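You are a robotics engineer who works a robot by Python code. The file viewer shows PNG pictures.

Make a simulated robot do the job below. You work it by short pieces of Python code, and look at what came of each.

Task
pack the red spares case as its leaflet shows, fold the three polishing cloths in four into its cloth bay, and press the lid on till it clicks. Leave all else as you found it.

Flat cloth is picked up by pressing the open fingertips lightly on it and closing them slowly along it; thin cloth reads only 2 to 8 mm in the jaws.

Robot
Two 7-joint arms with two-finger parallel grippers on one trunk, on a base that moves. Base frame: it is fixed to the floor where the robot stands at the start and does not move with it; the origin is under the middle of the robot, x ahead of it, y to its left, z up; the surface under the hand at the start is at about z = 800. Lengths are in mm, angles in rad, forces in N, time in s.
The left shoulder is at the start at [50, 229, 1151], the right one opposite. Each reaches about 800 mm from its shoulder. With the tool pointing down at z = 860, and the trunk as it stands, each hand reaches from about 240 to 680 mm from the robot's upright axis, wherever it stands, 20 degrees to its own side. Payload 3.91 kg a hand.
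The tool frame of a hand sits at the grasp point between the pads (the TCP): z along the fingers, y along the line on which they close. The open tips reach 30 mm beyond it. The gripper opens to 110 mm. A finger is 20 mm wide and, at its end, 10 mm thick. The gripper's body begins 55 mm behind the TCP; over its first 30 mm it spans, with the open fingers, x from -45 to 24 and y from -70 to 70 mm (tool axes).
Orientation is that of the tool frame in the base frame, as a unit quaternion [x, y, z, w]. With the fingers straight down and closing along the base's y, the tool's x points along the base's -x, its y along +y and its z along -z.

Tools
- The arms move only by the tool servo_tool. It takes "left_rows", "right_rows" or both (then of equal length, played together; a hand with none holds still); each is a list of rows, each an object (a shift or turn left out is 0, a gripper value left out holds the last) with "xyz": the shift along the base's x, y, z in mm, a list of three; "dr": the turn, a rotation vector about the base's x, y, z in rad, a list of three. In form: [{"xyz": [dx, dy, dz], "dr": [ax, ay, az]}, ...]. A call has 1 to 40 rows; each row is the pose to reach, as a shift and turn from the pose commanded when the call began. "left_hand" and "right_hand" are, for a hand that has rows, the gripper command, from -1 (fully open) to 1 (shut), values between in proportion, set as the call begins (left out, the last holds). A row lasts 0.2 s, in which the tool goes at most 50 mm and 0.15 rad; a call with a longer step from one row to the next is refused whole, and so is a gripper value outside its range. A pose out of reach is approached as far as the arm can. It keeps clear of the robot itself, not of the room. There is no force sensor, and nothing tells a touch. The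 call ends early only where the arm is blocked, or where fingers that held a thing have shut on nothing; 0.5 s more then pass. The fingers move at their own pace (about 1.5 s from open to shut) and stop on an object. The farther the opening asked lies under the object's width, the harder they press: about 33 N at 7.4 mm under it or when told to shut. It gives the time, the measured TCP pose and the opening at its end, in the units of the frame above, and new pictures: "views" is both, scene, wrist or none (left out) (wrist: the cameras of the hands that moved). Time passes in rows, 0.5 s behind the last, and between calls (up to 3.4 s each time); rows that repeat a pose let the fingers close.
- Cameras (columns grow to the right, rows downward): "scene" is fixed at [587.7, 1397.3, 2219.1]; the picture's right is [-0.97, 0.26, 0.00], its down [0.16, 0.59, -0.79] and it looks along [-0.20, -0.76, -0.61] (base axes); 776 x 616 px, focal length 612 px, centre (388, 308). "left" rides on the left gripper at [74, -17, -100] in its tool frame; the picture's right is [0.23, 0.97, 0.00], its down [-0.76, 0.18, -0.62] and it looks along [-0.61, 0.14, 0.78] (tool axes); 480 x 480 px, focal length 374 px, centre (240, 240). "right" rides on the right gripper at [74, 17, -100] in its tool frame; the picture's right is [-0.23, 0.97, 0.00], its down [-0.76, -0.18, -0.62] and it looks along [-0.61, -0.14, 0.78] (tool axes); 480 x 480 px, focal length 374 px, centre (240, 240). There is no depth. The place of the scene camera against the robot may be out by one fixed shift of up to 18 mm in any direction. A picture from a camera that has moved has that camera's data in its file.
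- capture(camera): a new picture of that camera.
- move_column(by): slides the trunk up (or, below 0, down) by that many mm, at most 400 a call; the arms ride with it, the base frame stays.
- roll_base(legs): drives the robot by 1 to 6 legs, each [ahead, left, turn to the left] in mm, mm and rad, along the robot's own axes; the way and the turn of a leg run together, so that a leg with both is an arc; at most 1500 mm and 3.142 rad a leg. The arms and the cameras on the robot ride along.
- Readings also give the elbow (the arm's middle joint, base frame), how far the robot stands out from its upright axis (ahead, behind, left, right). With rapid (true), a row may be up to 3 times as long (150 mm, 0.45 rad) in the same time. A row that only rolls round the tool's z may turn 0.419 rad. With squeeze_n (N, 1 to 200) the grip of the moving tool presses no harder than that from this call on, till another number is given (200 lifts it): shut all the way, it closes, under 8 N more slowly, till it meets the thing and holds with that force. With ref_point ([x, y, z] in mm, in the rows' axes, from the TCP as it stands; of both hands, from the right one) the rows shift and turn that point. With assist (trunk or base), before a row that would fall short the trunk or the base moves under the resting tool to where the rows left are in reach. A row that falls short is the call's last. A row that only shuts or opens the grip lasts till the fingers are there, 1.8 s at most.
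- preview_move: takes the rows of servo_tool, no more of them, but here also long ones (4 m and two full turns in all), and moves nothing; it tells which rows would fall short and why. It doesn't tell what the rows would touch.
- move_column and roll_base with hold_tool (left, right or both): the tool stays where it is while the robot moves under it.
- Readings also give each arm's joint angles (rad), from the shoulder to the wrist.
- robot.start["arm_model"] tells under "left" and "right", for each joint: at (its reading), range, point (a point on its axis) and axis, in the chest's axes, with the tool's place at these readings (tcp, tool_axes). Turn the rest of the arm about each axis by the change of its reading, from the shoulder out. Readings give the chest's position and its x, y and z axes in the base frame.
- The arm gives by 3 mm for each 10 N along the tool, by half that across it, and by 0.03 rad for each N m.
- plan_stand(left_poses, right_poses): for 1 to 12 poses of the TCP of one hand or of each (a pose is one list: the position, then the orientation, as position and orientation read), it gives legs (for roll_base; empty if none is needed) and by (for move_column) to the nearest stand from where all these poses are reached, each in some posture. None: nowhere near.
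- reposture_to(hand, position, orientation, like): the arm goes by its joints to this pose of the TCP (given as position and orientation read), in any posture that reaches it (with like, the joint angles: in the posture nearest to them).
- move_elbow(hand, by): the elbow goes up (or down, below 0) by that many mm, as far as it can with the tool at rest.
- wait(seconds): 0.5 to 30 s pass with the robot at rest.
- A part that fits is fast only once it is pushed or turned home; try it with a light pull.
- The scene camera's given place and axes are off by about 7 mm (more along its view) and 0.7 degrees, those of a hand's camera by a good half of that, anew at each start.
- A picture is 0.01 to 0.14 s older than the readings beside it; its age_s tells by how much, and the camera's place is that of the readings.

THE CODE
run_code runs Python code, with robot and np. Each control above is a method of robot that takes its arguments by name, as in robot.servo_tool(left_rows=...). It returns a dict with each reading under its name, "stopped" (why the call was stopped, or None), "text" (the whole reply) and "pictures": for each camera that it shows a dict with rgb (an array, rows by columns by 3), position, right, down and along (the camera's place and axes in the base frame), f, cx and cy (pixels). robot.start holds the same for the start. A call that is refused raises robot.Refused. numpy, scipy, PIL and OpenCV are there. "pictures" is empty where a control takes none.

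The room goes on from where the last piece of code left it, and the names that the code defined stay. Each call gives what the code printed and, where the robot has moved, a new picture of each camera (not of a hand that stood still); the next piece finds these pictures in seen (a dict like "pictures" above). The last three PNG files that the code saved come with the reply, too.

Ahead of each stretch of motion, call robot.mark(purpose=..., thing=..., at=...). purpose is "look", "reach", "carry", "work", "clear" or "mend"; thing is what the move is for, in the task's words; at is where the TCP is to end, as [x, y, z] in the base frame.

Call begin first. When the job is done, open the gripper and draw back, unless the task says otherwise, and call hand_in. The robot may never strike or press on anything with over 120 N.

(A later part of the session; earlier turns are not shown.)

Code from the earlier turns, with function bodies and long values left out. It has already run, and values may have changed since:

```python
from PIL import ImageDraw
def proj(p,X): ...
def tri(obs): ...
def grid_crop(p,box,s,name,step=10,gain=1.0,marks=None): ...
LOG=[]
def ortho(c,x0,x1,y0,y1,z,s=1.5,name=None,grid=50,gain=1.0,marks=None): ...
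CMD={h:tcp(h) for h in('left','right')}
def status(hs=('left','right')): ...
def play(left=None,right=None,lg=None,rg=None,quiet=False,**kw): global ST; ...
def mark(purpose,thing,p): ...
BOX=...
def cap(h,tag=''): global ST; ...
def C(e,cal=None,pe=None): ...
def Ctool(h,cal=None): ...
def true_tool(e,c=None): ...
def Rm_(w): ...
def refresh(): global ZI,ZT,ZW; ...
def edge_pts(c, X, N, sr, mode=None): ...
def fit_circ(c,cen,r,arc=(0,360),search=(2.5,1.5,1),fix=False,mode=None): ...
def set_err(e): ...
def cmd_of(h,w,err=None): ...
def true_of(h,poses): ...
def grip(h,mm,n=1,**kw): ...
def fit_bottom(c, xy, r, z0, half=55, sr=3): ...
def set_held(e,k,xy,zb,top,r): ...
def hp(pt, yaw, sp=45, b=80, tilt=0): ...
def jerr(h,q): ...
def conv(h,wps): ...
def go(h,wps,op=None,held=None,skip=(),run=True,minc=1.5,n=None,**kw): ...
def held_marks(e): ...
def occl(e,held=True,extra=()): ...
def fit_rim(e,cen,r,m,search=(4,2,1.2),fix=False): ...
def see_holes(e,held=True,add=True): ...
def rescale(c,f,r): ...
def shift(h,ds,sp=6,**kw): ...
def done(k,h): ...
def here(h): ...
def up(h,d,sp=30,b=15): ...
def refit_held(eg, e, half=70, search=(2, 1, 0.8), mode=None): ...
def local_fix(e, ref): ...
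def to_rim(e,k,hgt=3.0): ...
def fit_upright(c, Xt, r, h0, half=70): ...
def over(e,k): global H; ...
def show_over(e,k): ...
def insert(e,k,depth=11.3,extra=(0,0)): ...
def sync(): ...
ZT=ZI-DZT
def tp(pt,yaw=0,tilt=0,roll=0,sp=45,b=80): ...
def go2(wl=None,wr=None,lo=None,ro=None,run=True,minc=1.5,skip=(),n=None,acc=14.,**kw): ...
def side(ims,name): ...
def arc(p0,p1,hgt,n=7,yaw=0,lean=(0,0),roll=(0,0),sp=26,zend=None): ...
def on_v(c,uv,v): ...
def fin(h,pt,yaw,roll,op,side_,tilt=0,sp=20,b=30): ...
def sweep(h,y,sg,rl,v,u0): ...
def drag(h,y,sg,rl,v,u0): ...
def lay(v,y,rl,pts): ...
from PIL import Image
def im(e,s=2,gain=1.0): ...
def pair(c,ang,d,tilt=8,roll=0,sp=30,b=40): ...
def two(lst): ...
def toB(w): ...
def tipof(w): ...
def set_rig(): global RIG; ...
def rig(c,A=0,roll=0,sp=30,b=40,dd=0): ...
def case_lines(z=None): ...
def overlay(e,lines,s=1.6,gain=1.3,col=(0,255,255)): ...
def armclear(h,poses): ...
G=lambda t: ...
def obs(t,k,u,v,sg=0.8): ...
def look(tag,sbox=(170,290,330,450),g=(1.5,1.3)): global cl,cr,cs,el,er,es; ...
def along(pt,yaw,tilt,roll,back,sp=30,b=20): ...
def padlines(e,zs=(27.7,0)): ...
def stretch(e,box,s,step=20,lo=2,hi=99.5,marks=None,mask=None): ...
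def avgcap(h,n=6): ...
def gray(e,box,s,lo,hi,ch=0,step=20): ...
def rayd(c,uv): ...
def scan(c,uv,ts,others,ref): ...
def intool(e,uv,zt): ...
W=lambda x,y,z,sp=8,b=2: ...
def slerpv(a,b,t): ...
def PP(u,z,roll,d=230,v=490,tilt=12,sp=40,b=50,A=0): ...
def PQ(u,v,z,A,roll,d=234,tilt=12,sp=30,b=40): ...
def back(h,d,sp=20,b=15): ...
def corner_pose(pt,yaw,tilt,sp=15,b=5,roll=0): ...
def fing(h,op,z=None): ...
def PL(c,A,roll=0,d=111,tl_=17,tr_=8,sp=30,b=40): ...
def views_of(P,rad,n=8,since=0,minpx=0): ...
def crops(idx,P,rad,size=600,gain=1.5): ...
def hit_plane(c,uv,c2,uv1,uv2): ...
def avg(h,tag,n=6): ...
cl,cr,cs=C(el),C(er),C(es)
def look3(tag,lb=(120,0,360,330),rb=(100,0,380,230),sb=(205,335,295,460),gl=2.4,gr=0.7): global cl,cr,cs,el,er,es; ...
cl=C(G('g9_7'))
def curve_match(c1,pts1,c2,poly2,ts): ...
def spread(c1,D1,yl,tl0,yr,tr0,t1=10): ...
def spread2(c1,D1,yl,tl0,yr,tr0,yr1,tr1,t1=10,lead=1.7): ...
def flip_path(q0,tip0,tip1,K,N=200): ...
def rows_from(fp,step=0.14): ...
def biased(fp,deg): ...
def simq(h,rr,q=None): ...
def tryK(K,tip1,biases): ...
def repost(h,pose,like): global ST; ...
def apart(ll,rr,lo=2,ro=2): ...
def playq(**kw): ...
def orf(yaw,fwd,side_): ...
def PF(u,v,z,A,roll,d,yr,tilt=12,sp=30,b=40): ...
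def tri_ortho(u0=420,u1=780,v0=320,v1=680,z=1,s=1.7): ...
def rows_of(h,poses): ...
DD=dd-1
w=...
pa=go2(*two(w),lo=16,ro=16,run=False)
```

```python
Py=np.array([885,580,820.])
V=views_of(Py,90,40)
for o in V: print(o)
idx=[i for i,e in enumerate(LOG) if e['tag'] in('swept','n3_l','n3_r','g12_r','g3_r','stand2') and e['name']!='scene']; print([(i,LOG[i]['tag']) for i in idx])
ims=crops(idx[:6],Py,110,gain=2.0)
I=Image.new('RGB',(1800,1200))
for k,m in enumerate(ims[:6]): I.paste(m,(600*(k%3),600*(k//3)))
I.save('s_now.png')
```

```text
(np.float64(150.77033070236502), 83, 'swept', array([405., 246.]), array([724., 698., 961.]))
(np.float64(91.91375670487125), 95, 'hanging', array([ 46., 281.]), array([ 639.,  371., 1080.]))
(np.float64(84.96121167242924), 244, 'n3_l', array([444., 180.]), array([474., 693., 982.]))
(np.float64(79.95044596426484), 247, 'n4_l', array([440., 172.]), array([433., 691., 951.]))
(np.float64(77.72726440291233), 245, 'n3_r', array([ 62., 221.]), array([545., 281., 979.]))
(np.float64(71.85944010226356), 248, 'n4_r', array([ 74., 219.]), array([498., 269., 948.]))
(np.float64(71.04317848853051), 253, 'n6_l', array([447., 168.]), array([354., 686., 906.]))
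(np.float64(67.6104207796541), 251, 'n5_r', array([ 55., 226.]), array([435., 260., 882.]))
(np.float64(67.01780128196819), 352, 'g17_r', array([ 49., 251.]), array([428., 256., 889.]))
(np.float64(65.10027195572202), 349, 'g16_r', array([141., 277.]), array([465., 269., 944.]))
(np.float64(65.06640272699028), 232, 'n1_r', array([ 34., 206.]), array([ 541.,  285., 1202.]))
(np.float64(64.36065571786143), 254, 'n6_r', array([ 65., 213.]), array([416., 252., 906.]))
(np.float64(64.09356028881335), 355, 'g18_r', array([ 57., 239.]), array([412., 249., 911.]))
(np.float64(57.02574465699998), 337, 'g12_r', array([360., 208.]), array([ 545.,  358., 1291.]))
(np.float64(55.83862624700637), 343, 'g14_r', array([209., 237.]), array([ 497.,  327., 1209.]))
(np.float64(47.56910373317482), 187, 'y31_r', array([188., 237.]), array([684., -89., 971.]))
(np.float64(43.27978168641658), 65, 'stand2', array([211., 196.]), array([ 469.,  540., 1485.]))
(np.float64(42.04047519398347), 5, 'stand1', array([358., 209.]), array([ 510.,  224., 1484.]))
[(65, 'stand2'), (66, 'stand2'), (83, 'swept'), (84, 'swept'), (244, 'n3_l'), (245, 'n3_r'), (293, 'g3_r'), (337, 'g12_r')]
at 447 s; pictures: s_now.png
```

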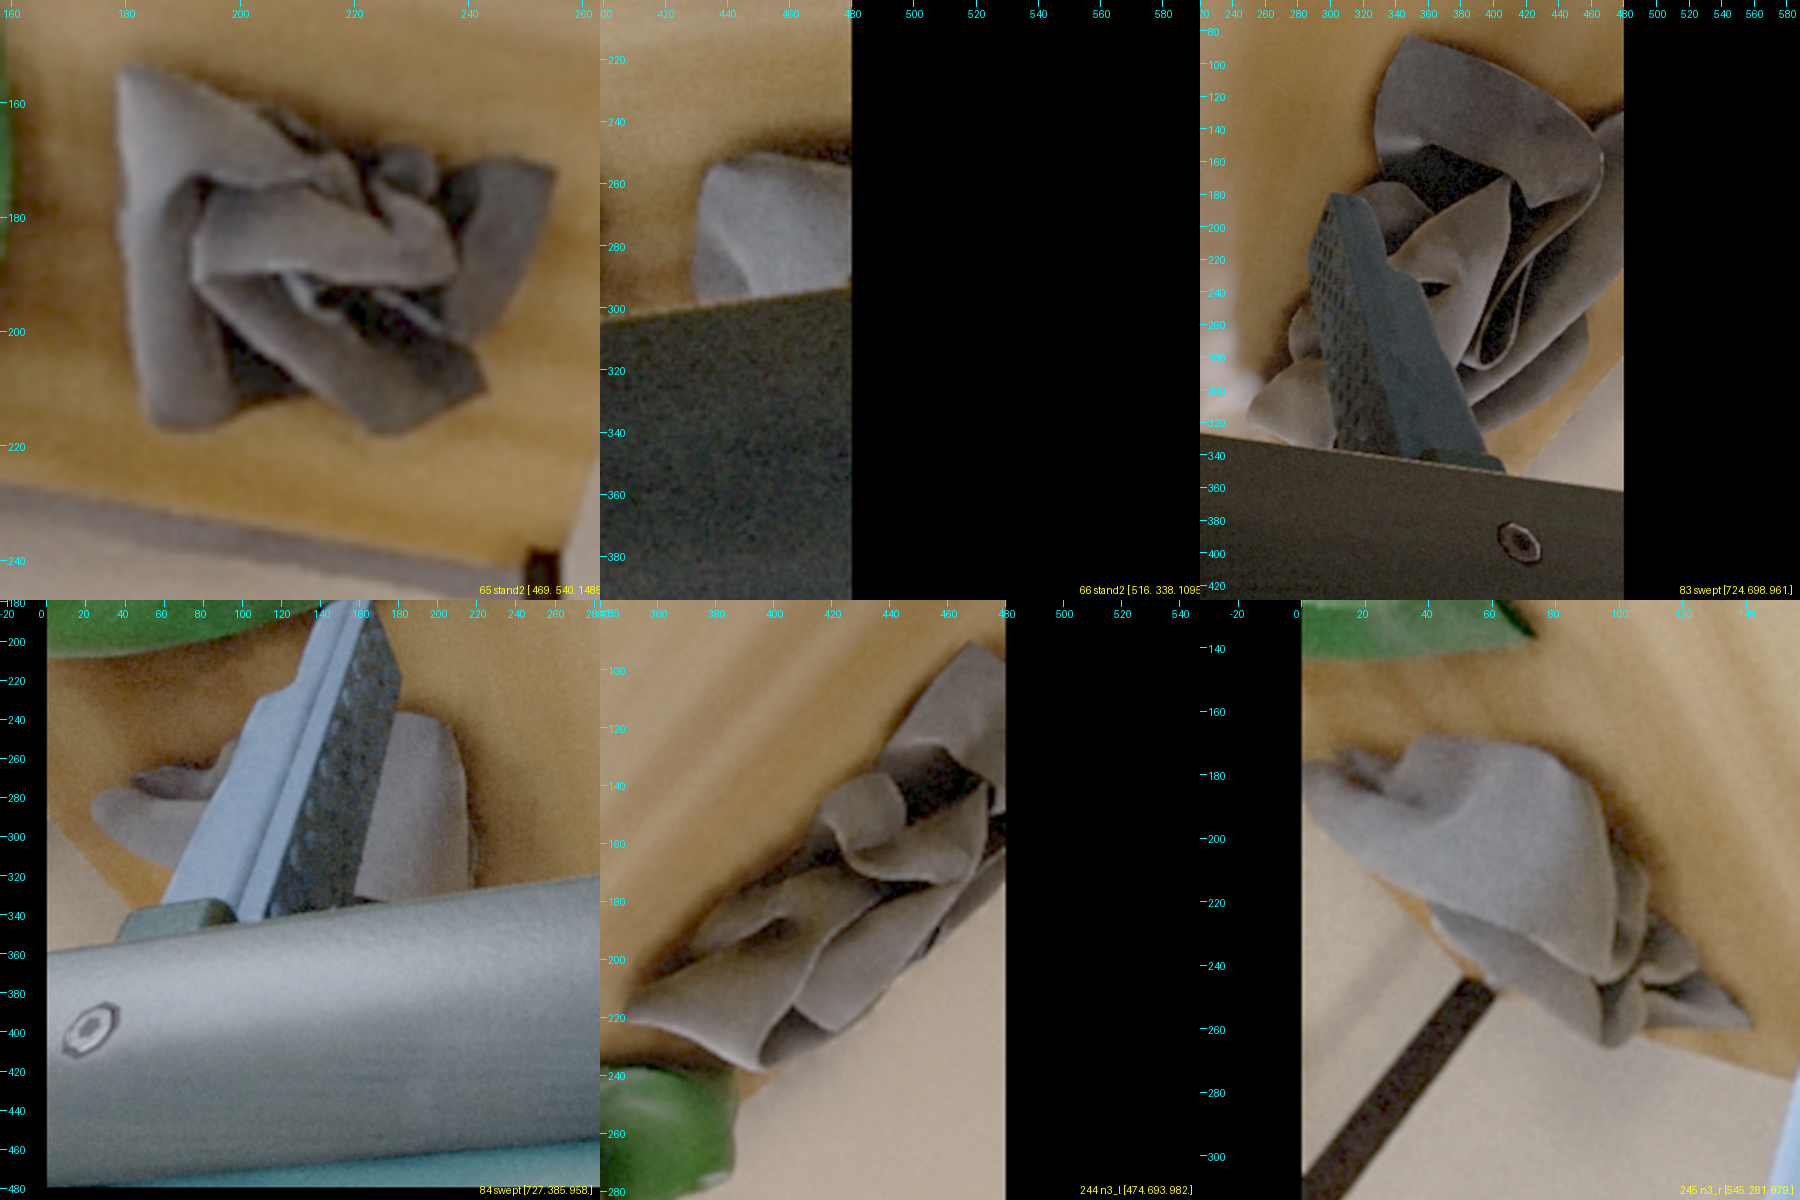

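```python
a=grid_crop(LOG[83],(310,70,480,320),4.6,None,20,gain=2.2)
e=G('g15_l'); b=grid_crop(e,(335,160,480,365),5,None,20,gain=2.2)
side([a,b],'s_now.png')
ims=crops([337,293,65],Py,110,gain=2.0,size=620); side(ims,'w_now.png')
```

```text
at 447 s; pictures: s_now.png, w_now.png
```

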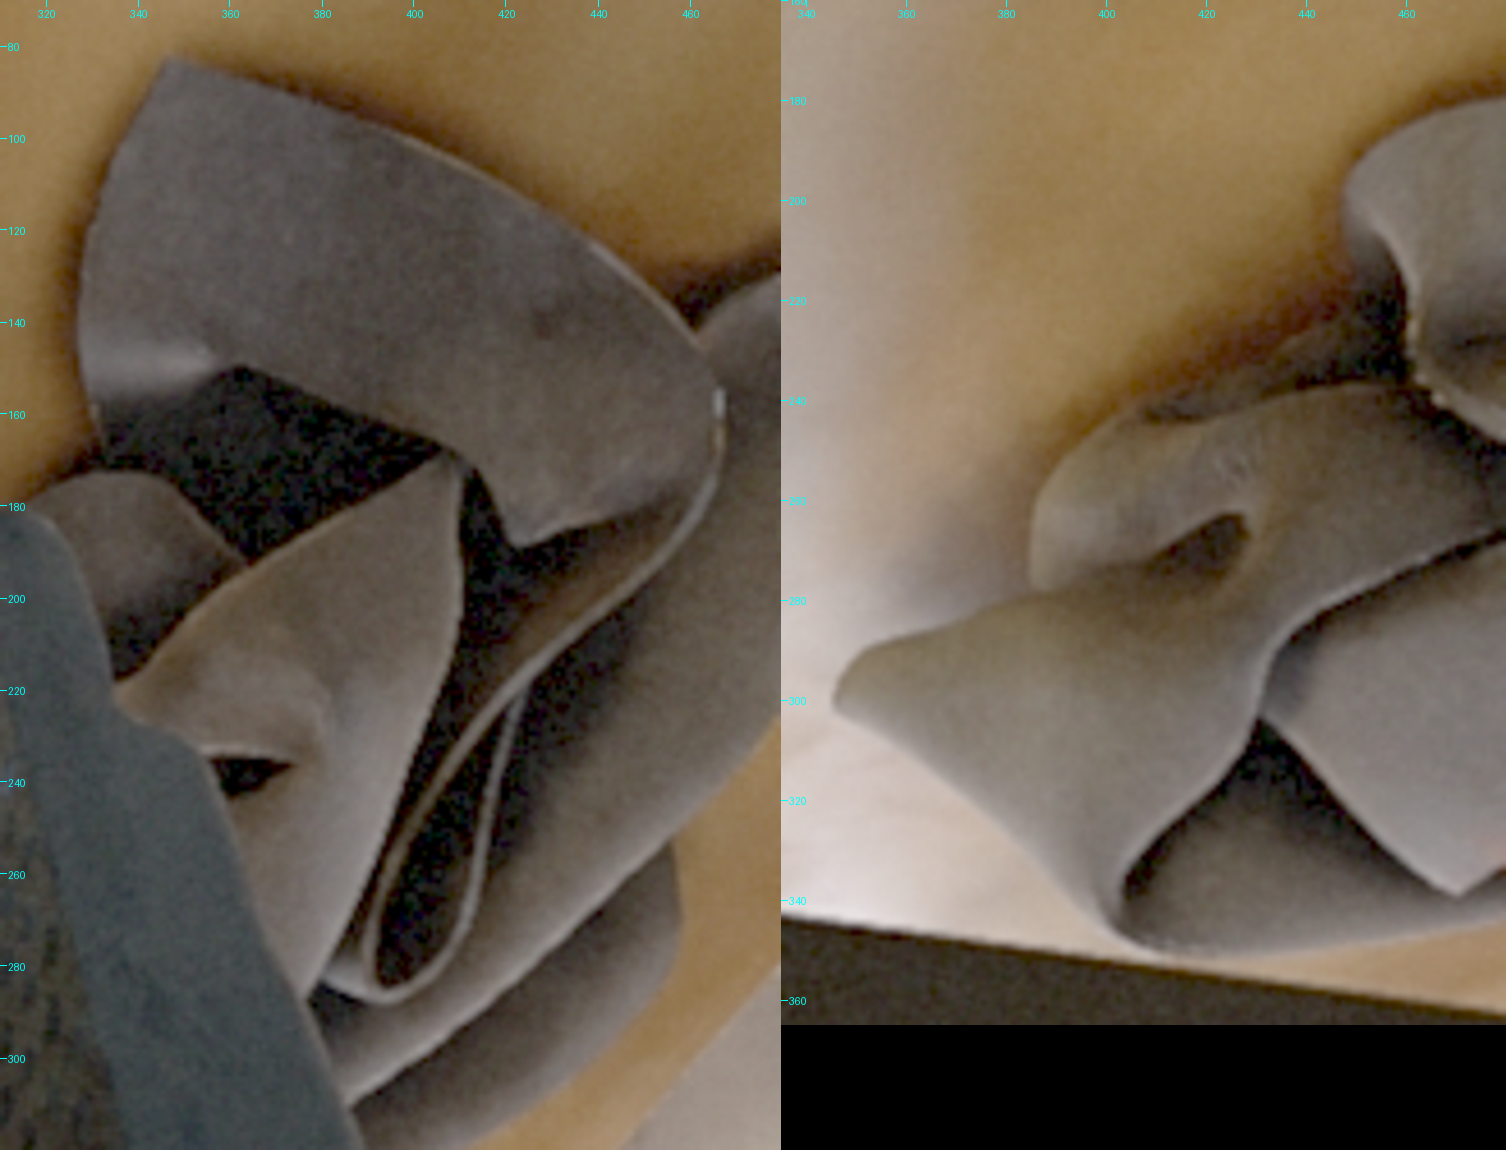

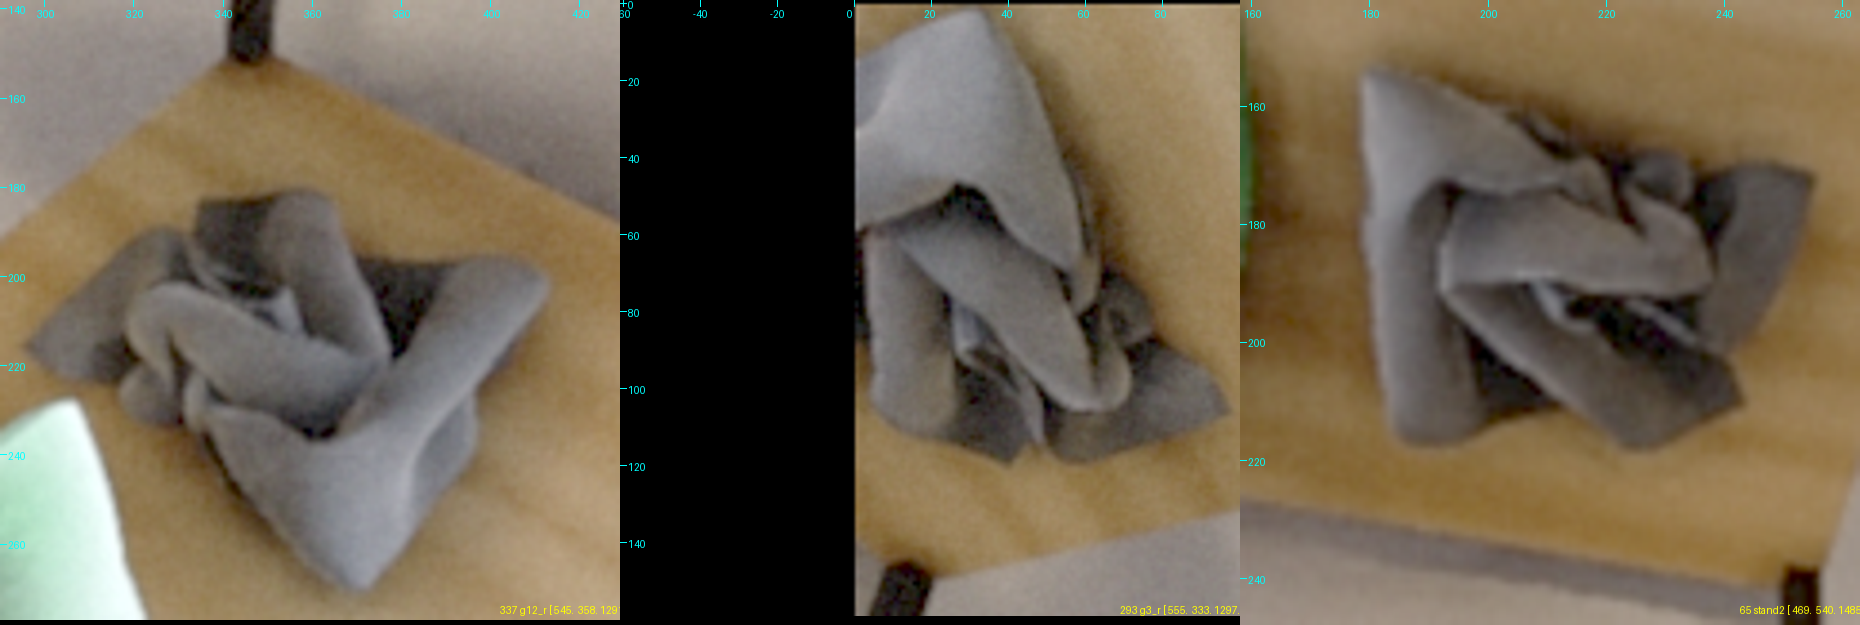

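```python
d={83:(347,83),244:(466.5,90.5),245:(142,258),337:(295.5,216),293:(97.5,106),65:(255,172)}
X,res=tri([(C(LOG[i]),*uv) for i,uv in d.items()]); print(X,res); GC=X
c83=C(LOG[83]); t0=np.zeros(3); Q=np.eye(3)
print('long edge'); curve_match(c83,[(370,90),(400,101),(430,117),(455,137),(466,158)],C(LOG[245]),[(142,258),(125,259.5),(108,259),(100,258)],np.arange(150,300,1.))
curve_match(c83,[(370,90),(400,101),(430,117),(455,137),(466,158)],C(LOG[293]),[(97.5,106),(80,113),(60,119),(52,117)],np.arange(150,300,1.))
print('short edge'); curve_match(c83,[(338,98),(331,115),(327,135),(329,152)],C(LOG[245]),[(142,258),(135,250),(127,245),(120,244)],np.arange(150,300,1.))
curve_match(c83,[(338,98),(331,115),(327,135),(329,152)],C(LOG[293]),[(97.5,106),(92,96),(85,90),(77,87)],np.arange(150,300,1.))
side([ortho(C(LOG[83]),790,980,490,700,ZT+6,4.4,gain=2,grid=20),ortho(C(LOG[293]),790,980,490,700,ZT+6,4.4,gain=2,grid=20)],'s_now.png')
```

```text
[819.27825704 658.58326001 800.75550078] [array([1. , 0.2]), array([0.7, 0.1]), array([ 0.2, -0.2]), array([-0.3, -0.6]), array([-1. , -0.3]), array([ 0.1, -1.1])]
long edge
(370, 90) [828.9 658.4 804.8] [828.9 658.4 804.8] 0.2
(400, 101) [842.1 657.6 810.7] [842.1 657.6 810.7] 0.2
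(430, 117) [857.2 654.6 816.3] [857.2 654.6 816.3] 0.1
(455, 137) [869.9 649.6 823.3] [869.9 649.6 823.3] 1.9
(466, 158) [873.3 644.  832.2] [873.3 644.  832.2] 10.4
(370, 90) [828.9 658.4 804.8] [828.9 658.4 804.8] 0.2
(400, 101) [842.7 657.4 810. ] [842.7 657.4 810. ] 0.1
(430, 117) [857.2 654.6 816.3] [857.2 654.6 816.3] 0.2
(455, 137) [868.5 650.1 824.6] [868.5 650.1 824.6] 0.2
(466, 158) [878.4 642.2 827.8] [878.4 642.2 827.8] 0.7
short edge
(338, 98) [815.4 652.4 803.9] [815.4 652.4 803.9] 0.2
(331, 115) [814.6 644.7 804.8] [814.6 644.7 804.8] 0.1
(327, 135) [816.6 634.9 804.7] [816.6 634.9 804.7] 0.1
(329, 152) [820.7 626.8 805.6] [820.7 626.8 805.6] 0.3
(338, 98) [826.  647.1 785.5] [826.  647.1 785.5] 0.1
(331, 115) [815.6 644.1 803.1] [815.6 644.1 803.1] 0.1
(327, 135) [817.6 634.2 803. ] [817.6 634.2 803. ] 0.0
(329, 152) [822.1 625.7 803.2] [822.1 625.7 803.2] 0.0
at 447 s; pictures: s_now.png
```

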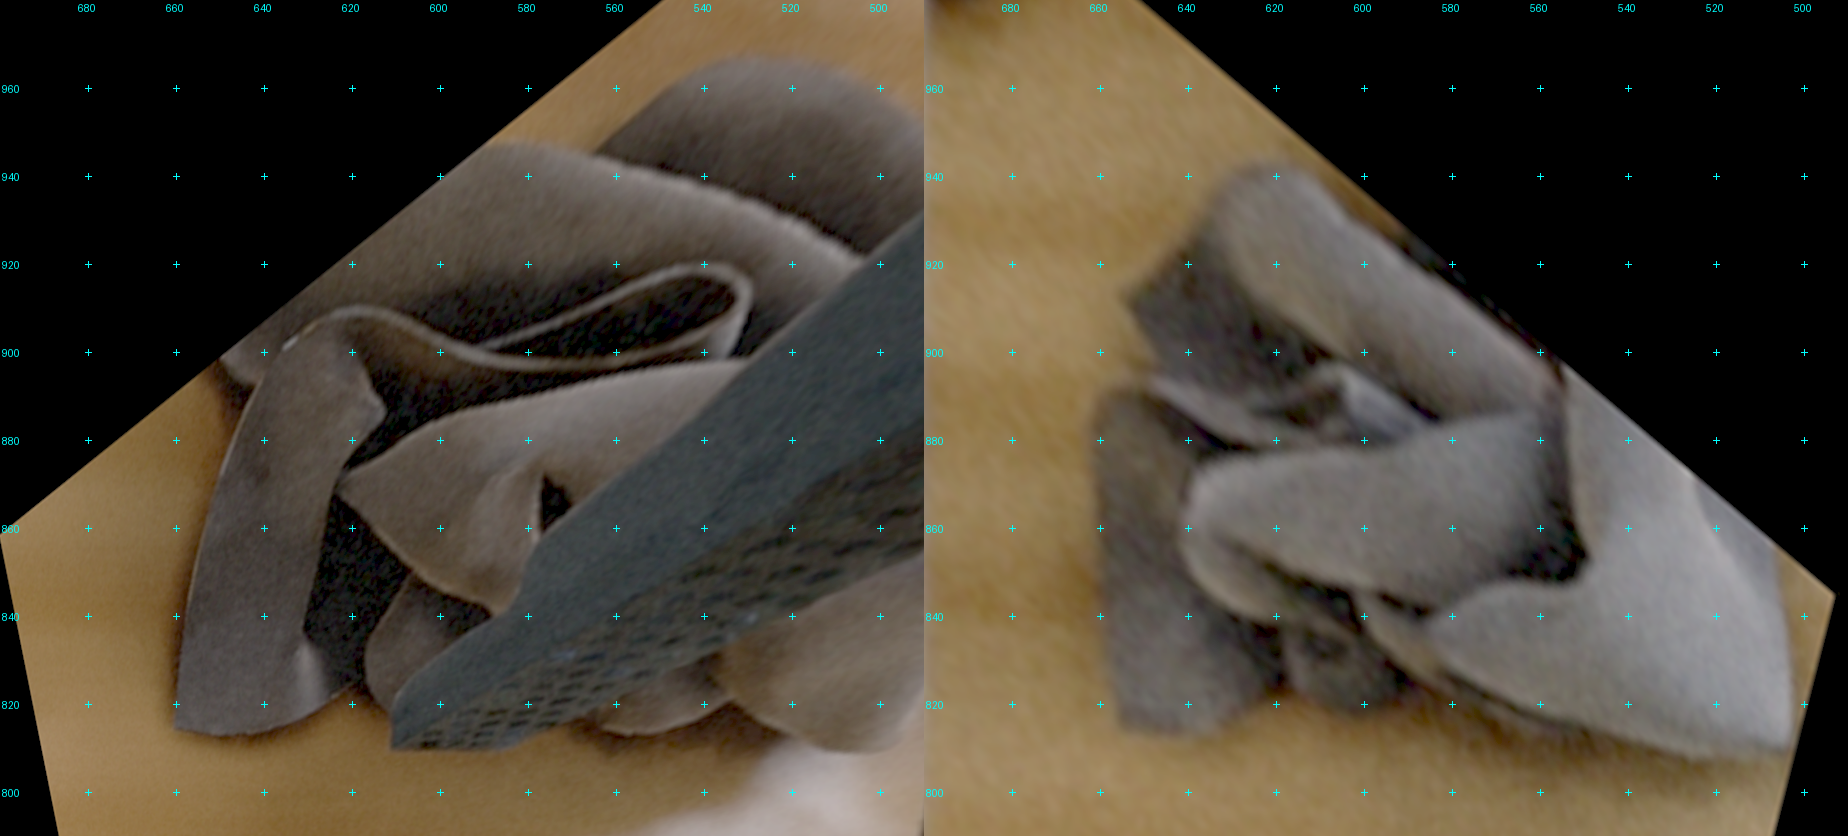

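```python
import inspect
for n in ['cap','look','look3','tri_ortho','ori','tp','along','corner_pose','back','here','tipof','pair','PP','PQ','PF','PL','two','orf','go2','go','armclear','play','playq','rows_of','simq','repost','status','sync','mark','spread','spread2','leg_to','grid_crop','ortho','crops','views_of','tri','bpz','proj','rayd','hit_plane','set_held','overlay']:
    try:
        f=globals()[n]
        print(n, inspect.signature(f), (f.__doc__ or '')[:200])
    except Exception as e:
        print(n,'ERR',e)
print(BOX.keys())
print(BOX)
status()
```

```text
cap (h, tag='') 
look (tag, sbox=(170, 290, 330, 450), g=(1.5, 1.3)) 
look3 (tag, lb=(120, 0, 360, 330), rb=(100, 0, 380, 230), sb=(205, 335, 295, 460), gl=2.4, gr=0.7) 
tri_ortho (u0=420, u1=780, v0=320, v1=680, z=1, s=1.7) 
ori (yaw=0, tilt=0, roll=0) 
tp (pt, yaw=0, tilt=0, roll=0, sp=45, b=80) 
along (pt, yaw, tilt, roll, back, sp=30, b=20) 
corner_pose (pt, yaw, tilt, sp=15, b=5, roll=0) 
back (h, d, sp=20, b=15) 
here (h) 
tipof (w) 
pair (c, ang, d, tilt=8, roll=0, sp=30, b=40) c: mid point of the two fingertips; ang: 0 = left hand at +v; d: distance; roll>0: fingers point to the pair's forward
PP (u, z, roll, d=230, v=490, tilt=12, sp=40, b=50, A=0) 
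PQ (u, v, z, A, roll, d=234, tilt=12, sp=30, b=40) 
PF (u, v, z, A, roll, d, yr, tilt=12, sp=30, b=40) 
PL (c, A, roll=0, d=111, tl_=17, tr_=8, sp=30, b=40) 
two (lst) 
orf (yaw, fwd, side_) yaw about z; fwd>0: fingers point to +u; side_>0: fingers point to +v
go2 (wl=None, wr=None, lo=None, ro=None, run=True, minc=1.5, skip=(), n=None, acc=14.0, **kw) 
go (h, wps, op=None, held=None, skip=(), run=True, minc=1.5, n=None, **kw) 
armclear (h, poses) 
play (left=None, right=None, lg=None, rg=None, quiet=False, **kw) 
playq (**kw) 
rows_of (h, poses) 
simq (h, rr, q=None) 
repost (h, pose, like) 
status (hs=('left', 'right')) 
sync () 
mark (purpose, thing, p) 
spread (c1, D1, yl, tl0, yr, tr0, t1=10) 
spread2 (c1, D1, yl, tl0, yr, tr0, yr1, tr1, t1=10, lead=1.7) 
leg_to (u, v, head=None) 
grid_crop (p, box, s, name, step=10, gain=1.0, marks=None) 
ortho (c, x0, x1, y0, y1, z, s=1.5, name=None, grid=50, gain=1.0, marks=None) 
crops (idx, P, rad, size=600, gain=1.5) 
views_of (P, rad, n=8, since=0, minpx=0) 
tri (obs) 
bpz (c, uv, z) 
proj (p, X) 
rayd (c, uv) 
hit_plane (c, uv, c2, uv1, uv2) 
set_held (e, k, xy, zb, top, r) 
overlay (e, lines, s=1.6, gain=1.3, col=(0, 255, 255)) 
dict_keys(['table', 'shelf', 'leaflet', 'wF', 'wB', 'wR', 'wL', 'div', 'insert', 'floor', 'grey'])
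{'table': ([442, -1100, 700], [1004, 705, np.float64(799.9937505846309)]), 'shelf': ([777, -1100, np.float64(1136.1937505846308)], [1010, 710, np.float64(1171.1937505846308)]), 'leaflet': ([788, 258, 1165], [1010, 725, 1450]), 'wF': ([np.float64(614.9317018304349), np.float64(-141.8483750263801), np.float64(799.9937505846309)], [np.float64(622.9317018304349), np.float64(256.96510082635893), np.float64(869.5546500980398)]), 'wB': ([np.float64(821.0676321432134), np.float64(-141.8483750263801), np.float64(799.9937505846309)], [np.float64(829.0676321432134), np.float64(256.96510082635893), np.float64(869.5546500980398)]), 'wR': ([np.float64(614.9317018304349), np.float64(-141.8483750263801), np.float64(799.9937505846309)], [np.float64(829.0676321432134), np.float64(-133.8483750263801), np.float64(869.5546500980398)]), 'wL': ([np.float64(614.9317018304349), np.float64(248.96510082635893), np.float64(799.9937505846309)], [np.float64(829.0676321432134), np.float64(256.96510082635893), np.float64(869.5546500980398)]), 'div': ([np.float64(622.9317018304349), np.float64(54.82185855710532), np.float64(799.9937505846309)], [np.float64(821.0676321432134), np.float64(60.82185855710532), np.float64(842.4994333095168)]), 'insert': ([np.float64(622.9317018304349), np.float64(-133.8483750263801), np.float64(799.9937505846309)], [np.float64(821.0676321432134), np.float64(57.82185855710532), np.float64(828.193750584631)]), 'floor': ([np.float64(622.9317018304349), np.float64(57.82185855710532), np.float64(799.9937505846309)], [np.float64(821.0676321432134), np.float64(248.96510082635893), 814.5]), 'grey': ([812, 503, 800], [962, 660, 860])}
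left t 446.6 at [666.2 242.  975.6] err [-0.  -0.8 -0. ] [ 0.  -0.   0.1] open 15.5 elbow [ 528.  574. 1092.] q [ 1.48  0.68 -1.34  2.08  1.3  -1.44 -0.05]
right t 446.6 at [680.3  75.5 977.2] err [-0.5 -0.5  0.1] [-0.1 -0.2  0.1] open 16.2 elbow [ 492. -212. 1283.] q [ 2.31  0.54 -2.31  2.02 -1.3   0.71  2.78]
at 447 s; pictures: none, as the robot has not moved
```

```python
es=cap('scene','k0_s'); cs=C(es)
print(proj(cs,np.array([880,580,820.])))
grid_crop(es,(180,270,300,390),7,'s_now.png',10,gain=2.2)
v=views_of(np.array([850,630,810.]),70,n=8)
print(v)
```

```text
[132.83860885 476.51895852]
[(np.float64(147.1007325902197), 86, 'dragged', array([429., 209.]), array([712., 708., 932.])), (np.float64(138.15352290943667), 83, 'swept', array([386., 157.]), array([724., 698., 961.])), (np.float64(70.5280307652399), 247, 'n4_l', array([458., 127.]), array([433., 691., 951.])), (np.float64(58.84506153230172), 118, 'y2_r', array([ 67., 184.]), array([ 550.,  368., 1102.])), (np.float64(56.18806636096898), 245, 'n3_r', array([110., 245.]), array([545., 281., 979.])), (np.float64(52.663587055276444), 248, 'n4_r', array([118., 244.]), array([498., 269., 948.])), (np.float64(50.053608697180586), 251, 'n5_r', array([ 97., 251.]), array([435., 260., 882.])), (np.float64(49.70097854561885), 352, 'g17_r', array([ 91., 274.]), array([428., 256., 889.]))]
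at 447 s; pictures: s_now.png
```

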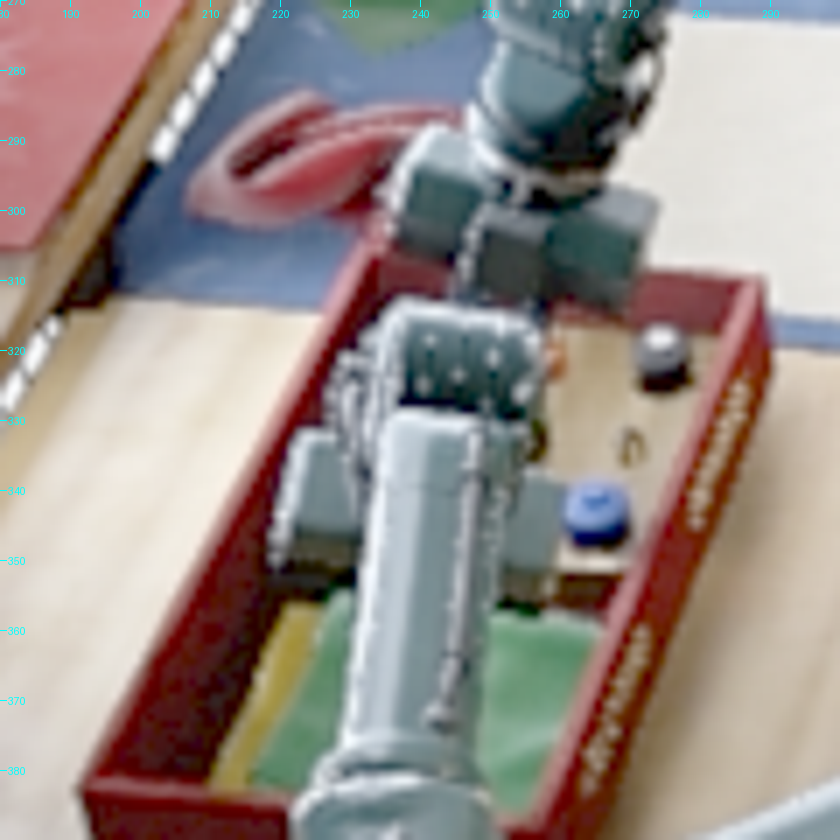

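```python
grid_crop(es,(90,430,190,530),8.5,'s_now.png',10,gain=2.0)
ims=crops([86,83,247,118,245,248],np.array([850,630,810.]),80,size=560,gain=1.8)
W=Image.new('RGB',(560*3,560*2))
for i,I in enumerate(ims): W.paste(I,((i%3)*560,(i//3)*560))
W.save('w_now.png')
im(es,1.3,1.3).save('full.png')
```

```text
at 447 s; pictures: s_now.png, w_now.png, full.png
```

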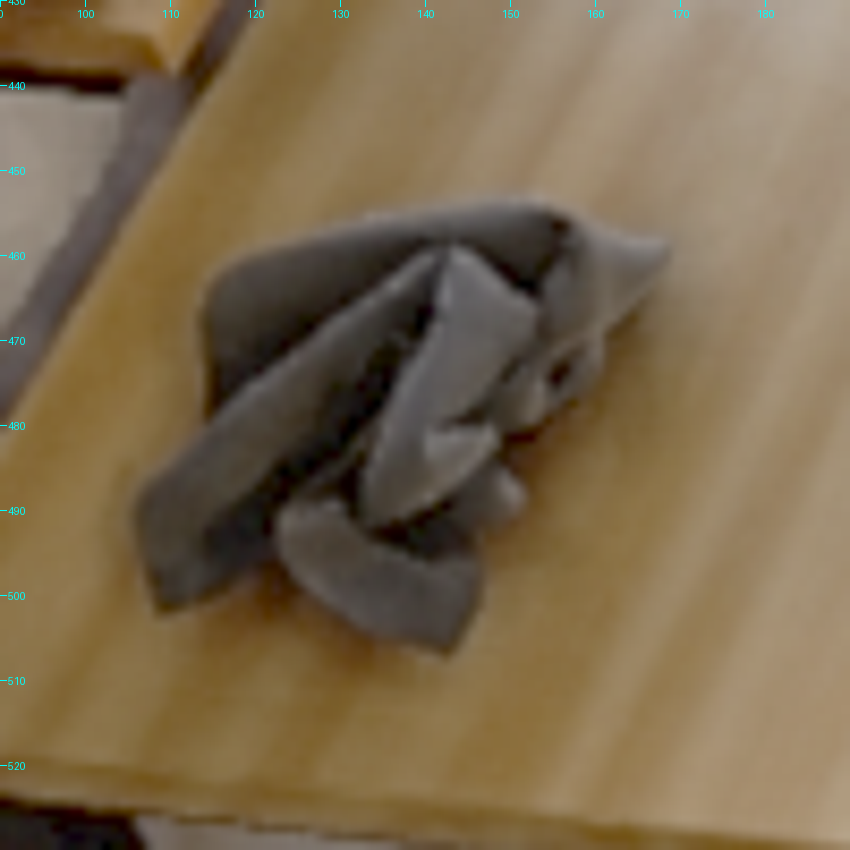

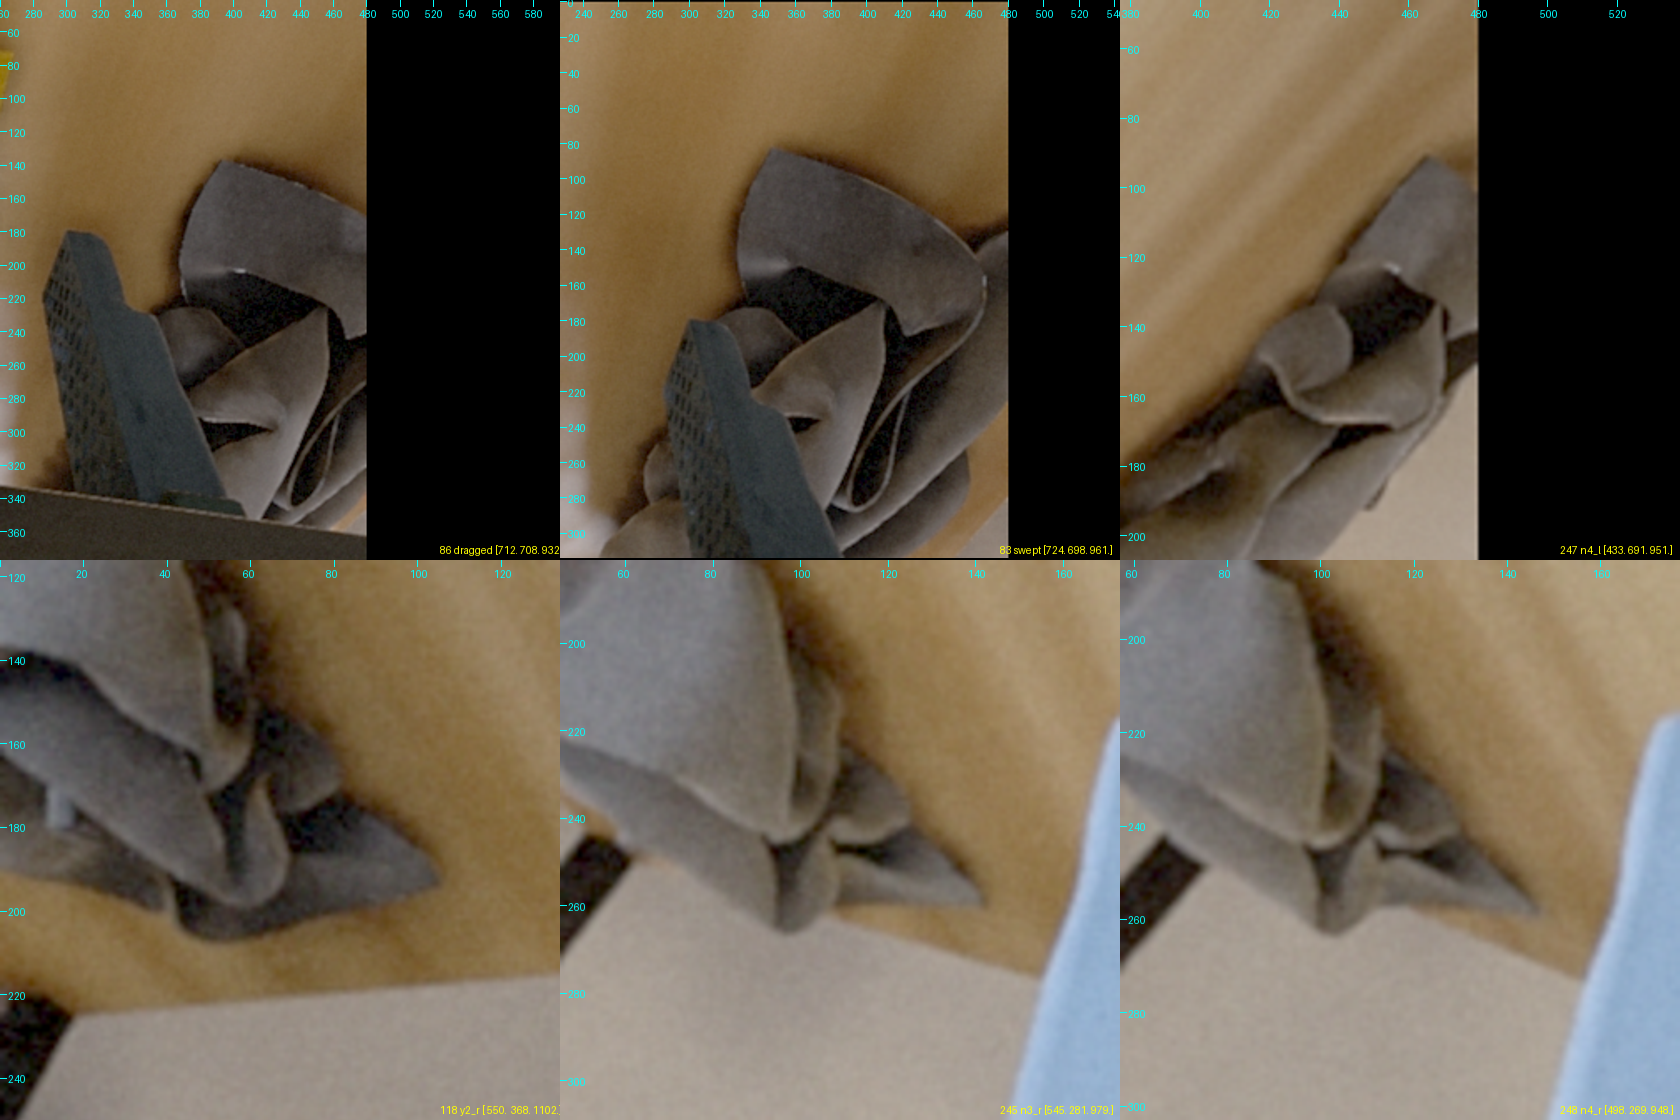

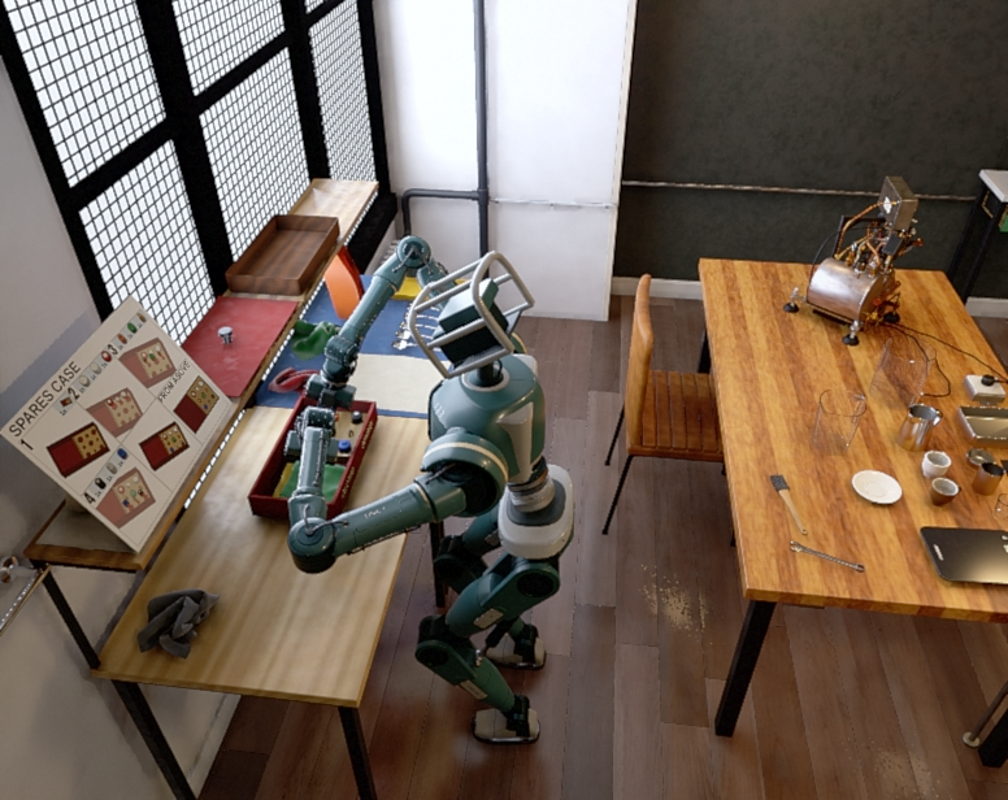

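```python
print([(i,e['tag'],round(e.get('open',0),1)) for i,e in enumerate(LOG) if i>=70 and i<320 and e['name']!='scene'])
```

```text
[(71, 'on yellow', 35.6), (72, 'on yellow', 35.6), (73, 'pinched', 2.5), (74, 'pinched', 2.5), (76, 'folded over', 2.5), (77, 'folded over', 2.5), (79, 'eased', 2.5), (80, 'eased', 2.5), (81, 'opened', 22.3), (82, 'opened', 22.3), (83, 'swept', 44.3), (84, 'swept', 44.3), (86, 'dragged', 44.3), (87, 'dragged', 44.3), (89, 'pre fold edge', 24.5), (90, 'pre fold edge', 24.5), (92, 'edge pinched', 2.2), (93, 'edge pinched', 2.2), (94, 'hanging', 2.2), (95, 'hanging', 2.2), (97, 'laid', 2.2), (98, 'laid', 2.2), (101, 'l_now', 2.2), (102, 'r_now', 2.2), (103, 'l_now', 2.2), (104, 'r_now', 2.2), (105, 'y2_l', 36.0), (106, 'y2_r', 36.4), (108, 'y2_l', 36.0), (109, 'y2_r', 36.4), (110, 'y2_l', 1.8), (111, 'y2_r', 2.2), (113, 'y2_l', 1.8), (114, 'y2_r', 37.8), (115, 'y2_l', 1.8), (116, 'y2_r', 2.9), (117, 'y2_l', 1.8), (118, 'y2_r', 2.9), (120, 'y3_l', 1.8), (121, 'y3_r', 2.9), (123, 'y4_l', 1.8), (124, 'y4_r', 2.9), (126, 'y5_l', 1.8), (127, 'y5_r', 2.9), (129, 'y6_l', 1.8), (130, 'y6_r', 2.5), (132, 'y7_l', 1.8), (133, 'y7_r', 2.5), (134, 'y8_l', 1.8), (135, 'y8_r', 2.5), (136, 'y9_l', 16.6), (137, 'y9_r', 16.6), (139, 'y10_l', 33.8), (140, 'y10_r', 16.6), (141, 'y10_l', 1.8), (142, 'y10_r', 16.6), (143, 'y11_l', 1.8), (144, 'y11_r', 16.6), (145, 'y12_l', 1.8), (146, 'y12_r', 16.6), (147, 'y13_l', 29.5), (148, 'y13_r', 16.6), (149, 'y14_l', 29.5), (150, 'y14_r', 16.6), (151, 'y15_l', 2.5), (152, 'y15_r', 29.5), (153, 'y16_l', 2.5), (154, 'y16_r', 26.6), (155, 'y17_l', 2.5), (156, 'y17_r', 1.4), (157, 'y18_l', 2.5), (158, 'y18_r', 1.4), (160, 'y19_l', 2.5), (161, 'y19_r', 1.4), (162, 'y20_l', 2.5), (163, 'y20_r', 1.4), (165, 'y21_l', 2.5), (166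, 'y21_r', 26.6), (167, 'y22_r', 26.6), (168, 'y22_l', 2.5), (169, 'y23_r', 1.8), (170, 'y23_l', 2.5), (171, 'y24_l', 2.5), (172, 'y24_r', 1.8), (174, 'y25_l', 2.5), (175, 'y25_r', 25.9), (177, 'y26_r', 22.0), (178, 'y26_l', 2.5), (179, 'y27_r', 0.0), (180, 'y27_l', 2.5), (181, 'y28_r', 38.9), (182, 'y28_l', 2.5), (183, 'y29_r', 5.8), (184, 'y29_l', 2.5), (185, 'y30_r', 38.5), (186, 'y31_l', 2.5), (187, 'y31_r', 38.9), (189, 'y32_l', 2.5), (190, 'y32_r', 49.7), (192, 'y33_l', 2.5), (193, 'y33_r', 49.7), (195, 'y34_l', 2.5), (196, 'y34_r', 49.7), (198, 'y35_l', 2.5), (199, 'y35_r', 43.6), (201, 'y36a_r', 43.6), (202, 'y36_l', 2.5), (203, 'y36_r', 2.2), (205, 'y37_l', 50.4), (206, 'y37_r', 2.2), (208, 'y38_l', 50.4), (209, 'y38_r', 2.2), (211, 'y39_l', 34.2), (212, 'y39_r', 2.2), (214, 'y40a_l', 34.2), (215, 'y40_l', 2.5), (216, 'y40_r', 2.2), (218, 'y41_l', 25.6), (219, 'y41_r', 2.2), (221, 'y42_l', 11.5), (222, 'y42_r', 2.2), (224, 'y43a_l', 11.5), (225, 'y43_l', 1.8), (226, 'y43_r', 2.2), (228, 'n0_l', 1.8), (229, 'n0_r', 2.2), (231, 'n1_l', 1.8), (232, 'n1_r', 2.2), (235, 'n2_l', 1.8), (236, 'n2_r', 2.2), (244, 'n3_l', 1.8), (245, 'n3_r', 2.2), (247, 'n4_l', 1.8), (248, 'n4_r', 2.2), (250, 'n5_l', 1.8), (251, 'n5_r', 2.2), (253, 'n6_l', 13.7), (254, 'n6_r', 14.0), (256, 'n7_l', 41.8), (257, 'n7_r', 42.1), (259, 'n8_l', 41.8), (260, 'n8_r', 42.1), (262, 'n9', 37.8), (263, 'n10', 37.8), (264, 'n11', 37.8), (265, 'n12_l', 24.1), (266, 'n12_r', 28.8), (268, 'n13', 38.9), (269, 'n14', 25.6), (270, 'n15_l', 3.6), (271, 'n15_r', 3.2), (273, 'n16_l', 3.6), (274, 'n16_r', 3.2), (276, 'n17_l', 3.2), (277, 'n17_r', 3.2), (279, 'n18_l', 3.6), (280, 'n18_r', 3.2), (282, 'n19_l', 15.5), (283, 'n19_r', 16.2), (285, 'n20_l', 15.5), (286, 'n20_r', 16.2), (288, 'g1_l', 15.5), (289, 'g1_r',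 26.3), (291, 'g2', 22.3), (292, 'g3_l', 15.5), (293, 'g3_r', 1.8), (295, 'g3a_l', 15.5), (296, 'g3a_l', 15.5), (297, 'g3a_l', 15.5), (298, 'g3a_l', 15.5), (299, 'g3a_l', 15.5), (300, 'g3a_l', 15.5), (301, 'g3a_r', 1.8), (302, 'g3a_r', 1.8), (307, 'g4_l', 15.5), (308, 'g4_r', 1.8), (310, 'g5_l', 15.5), (311, 'g5_r', 1.8), (313, 'g6_l', 23.8), (314, 'g6_r', 1.8), (316, 'g7_l', 23.8), (317, 'g7_r', 1.8), (319, 'g8_l', 19.4)]
at 447 s; pictures: none, as the robot has not moved
```

```python
def sheet(idx,name,box=(100,60,380,300),s=1.6,g=1.4,nc=4):
    w=int((box[2]-box[0])*s); h=int((box[3]-box[1])*s); nr=(len(idx)+nc-1)//nc
    W=Image.new('RGB',(w*nc,h*nr))
    for k,i in enumerate(idx):
        e=LOG[i]; I=grid_crop(e,box,s,None,0,gain=g*(1.3 if e['name']=='left' else 0.9)); ImageDraw.Draw(I).text((4,4),f"{i} {e['tag']} {e['name']} {e.get('open',0):.1f}",fill=(255,0,255)); W.paste(I,((k%nc)*w,(k//nc)*h))
    W.save(name)
sheet([71,73,89,92,105,110,106,111,114,116,139,141,149,151,154,156],'w_now.png')
sheet([166,169,175,177,179,199,203,211,215,289,291,293,301,308,316,319],'s_now.png')
```

```text
at 447 s; pictures: w_now.png, s_now.png
```

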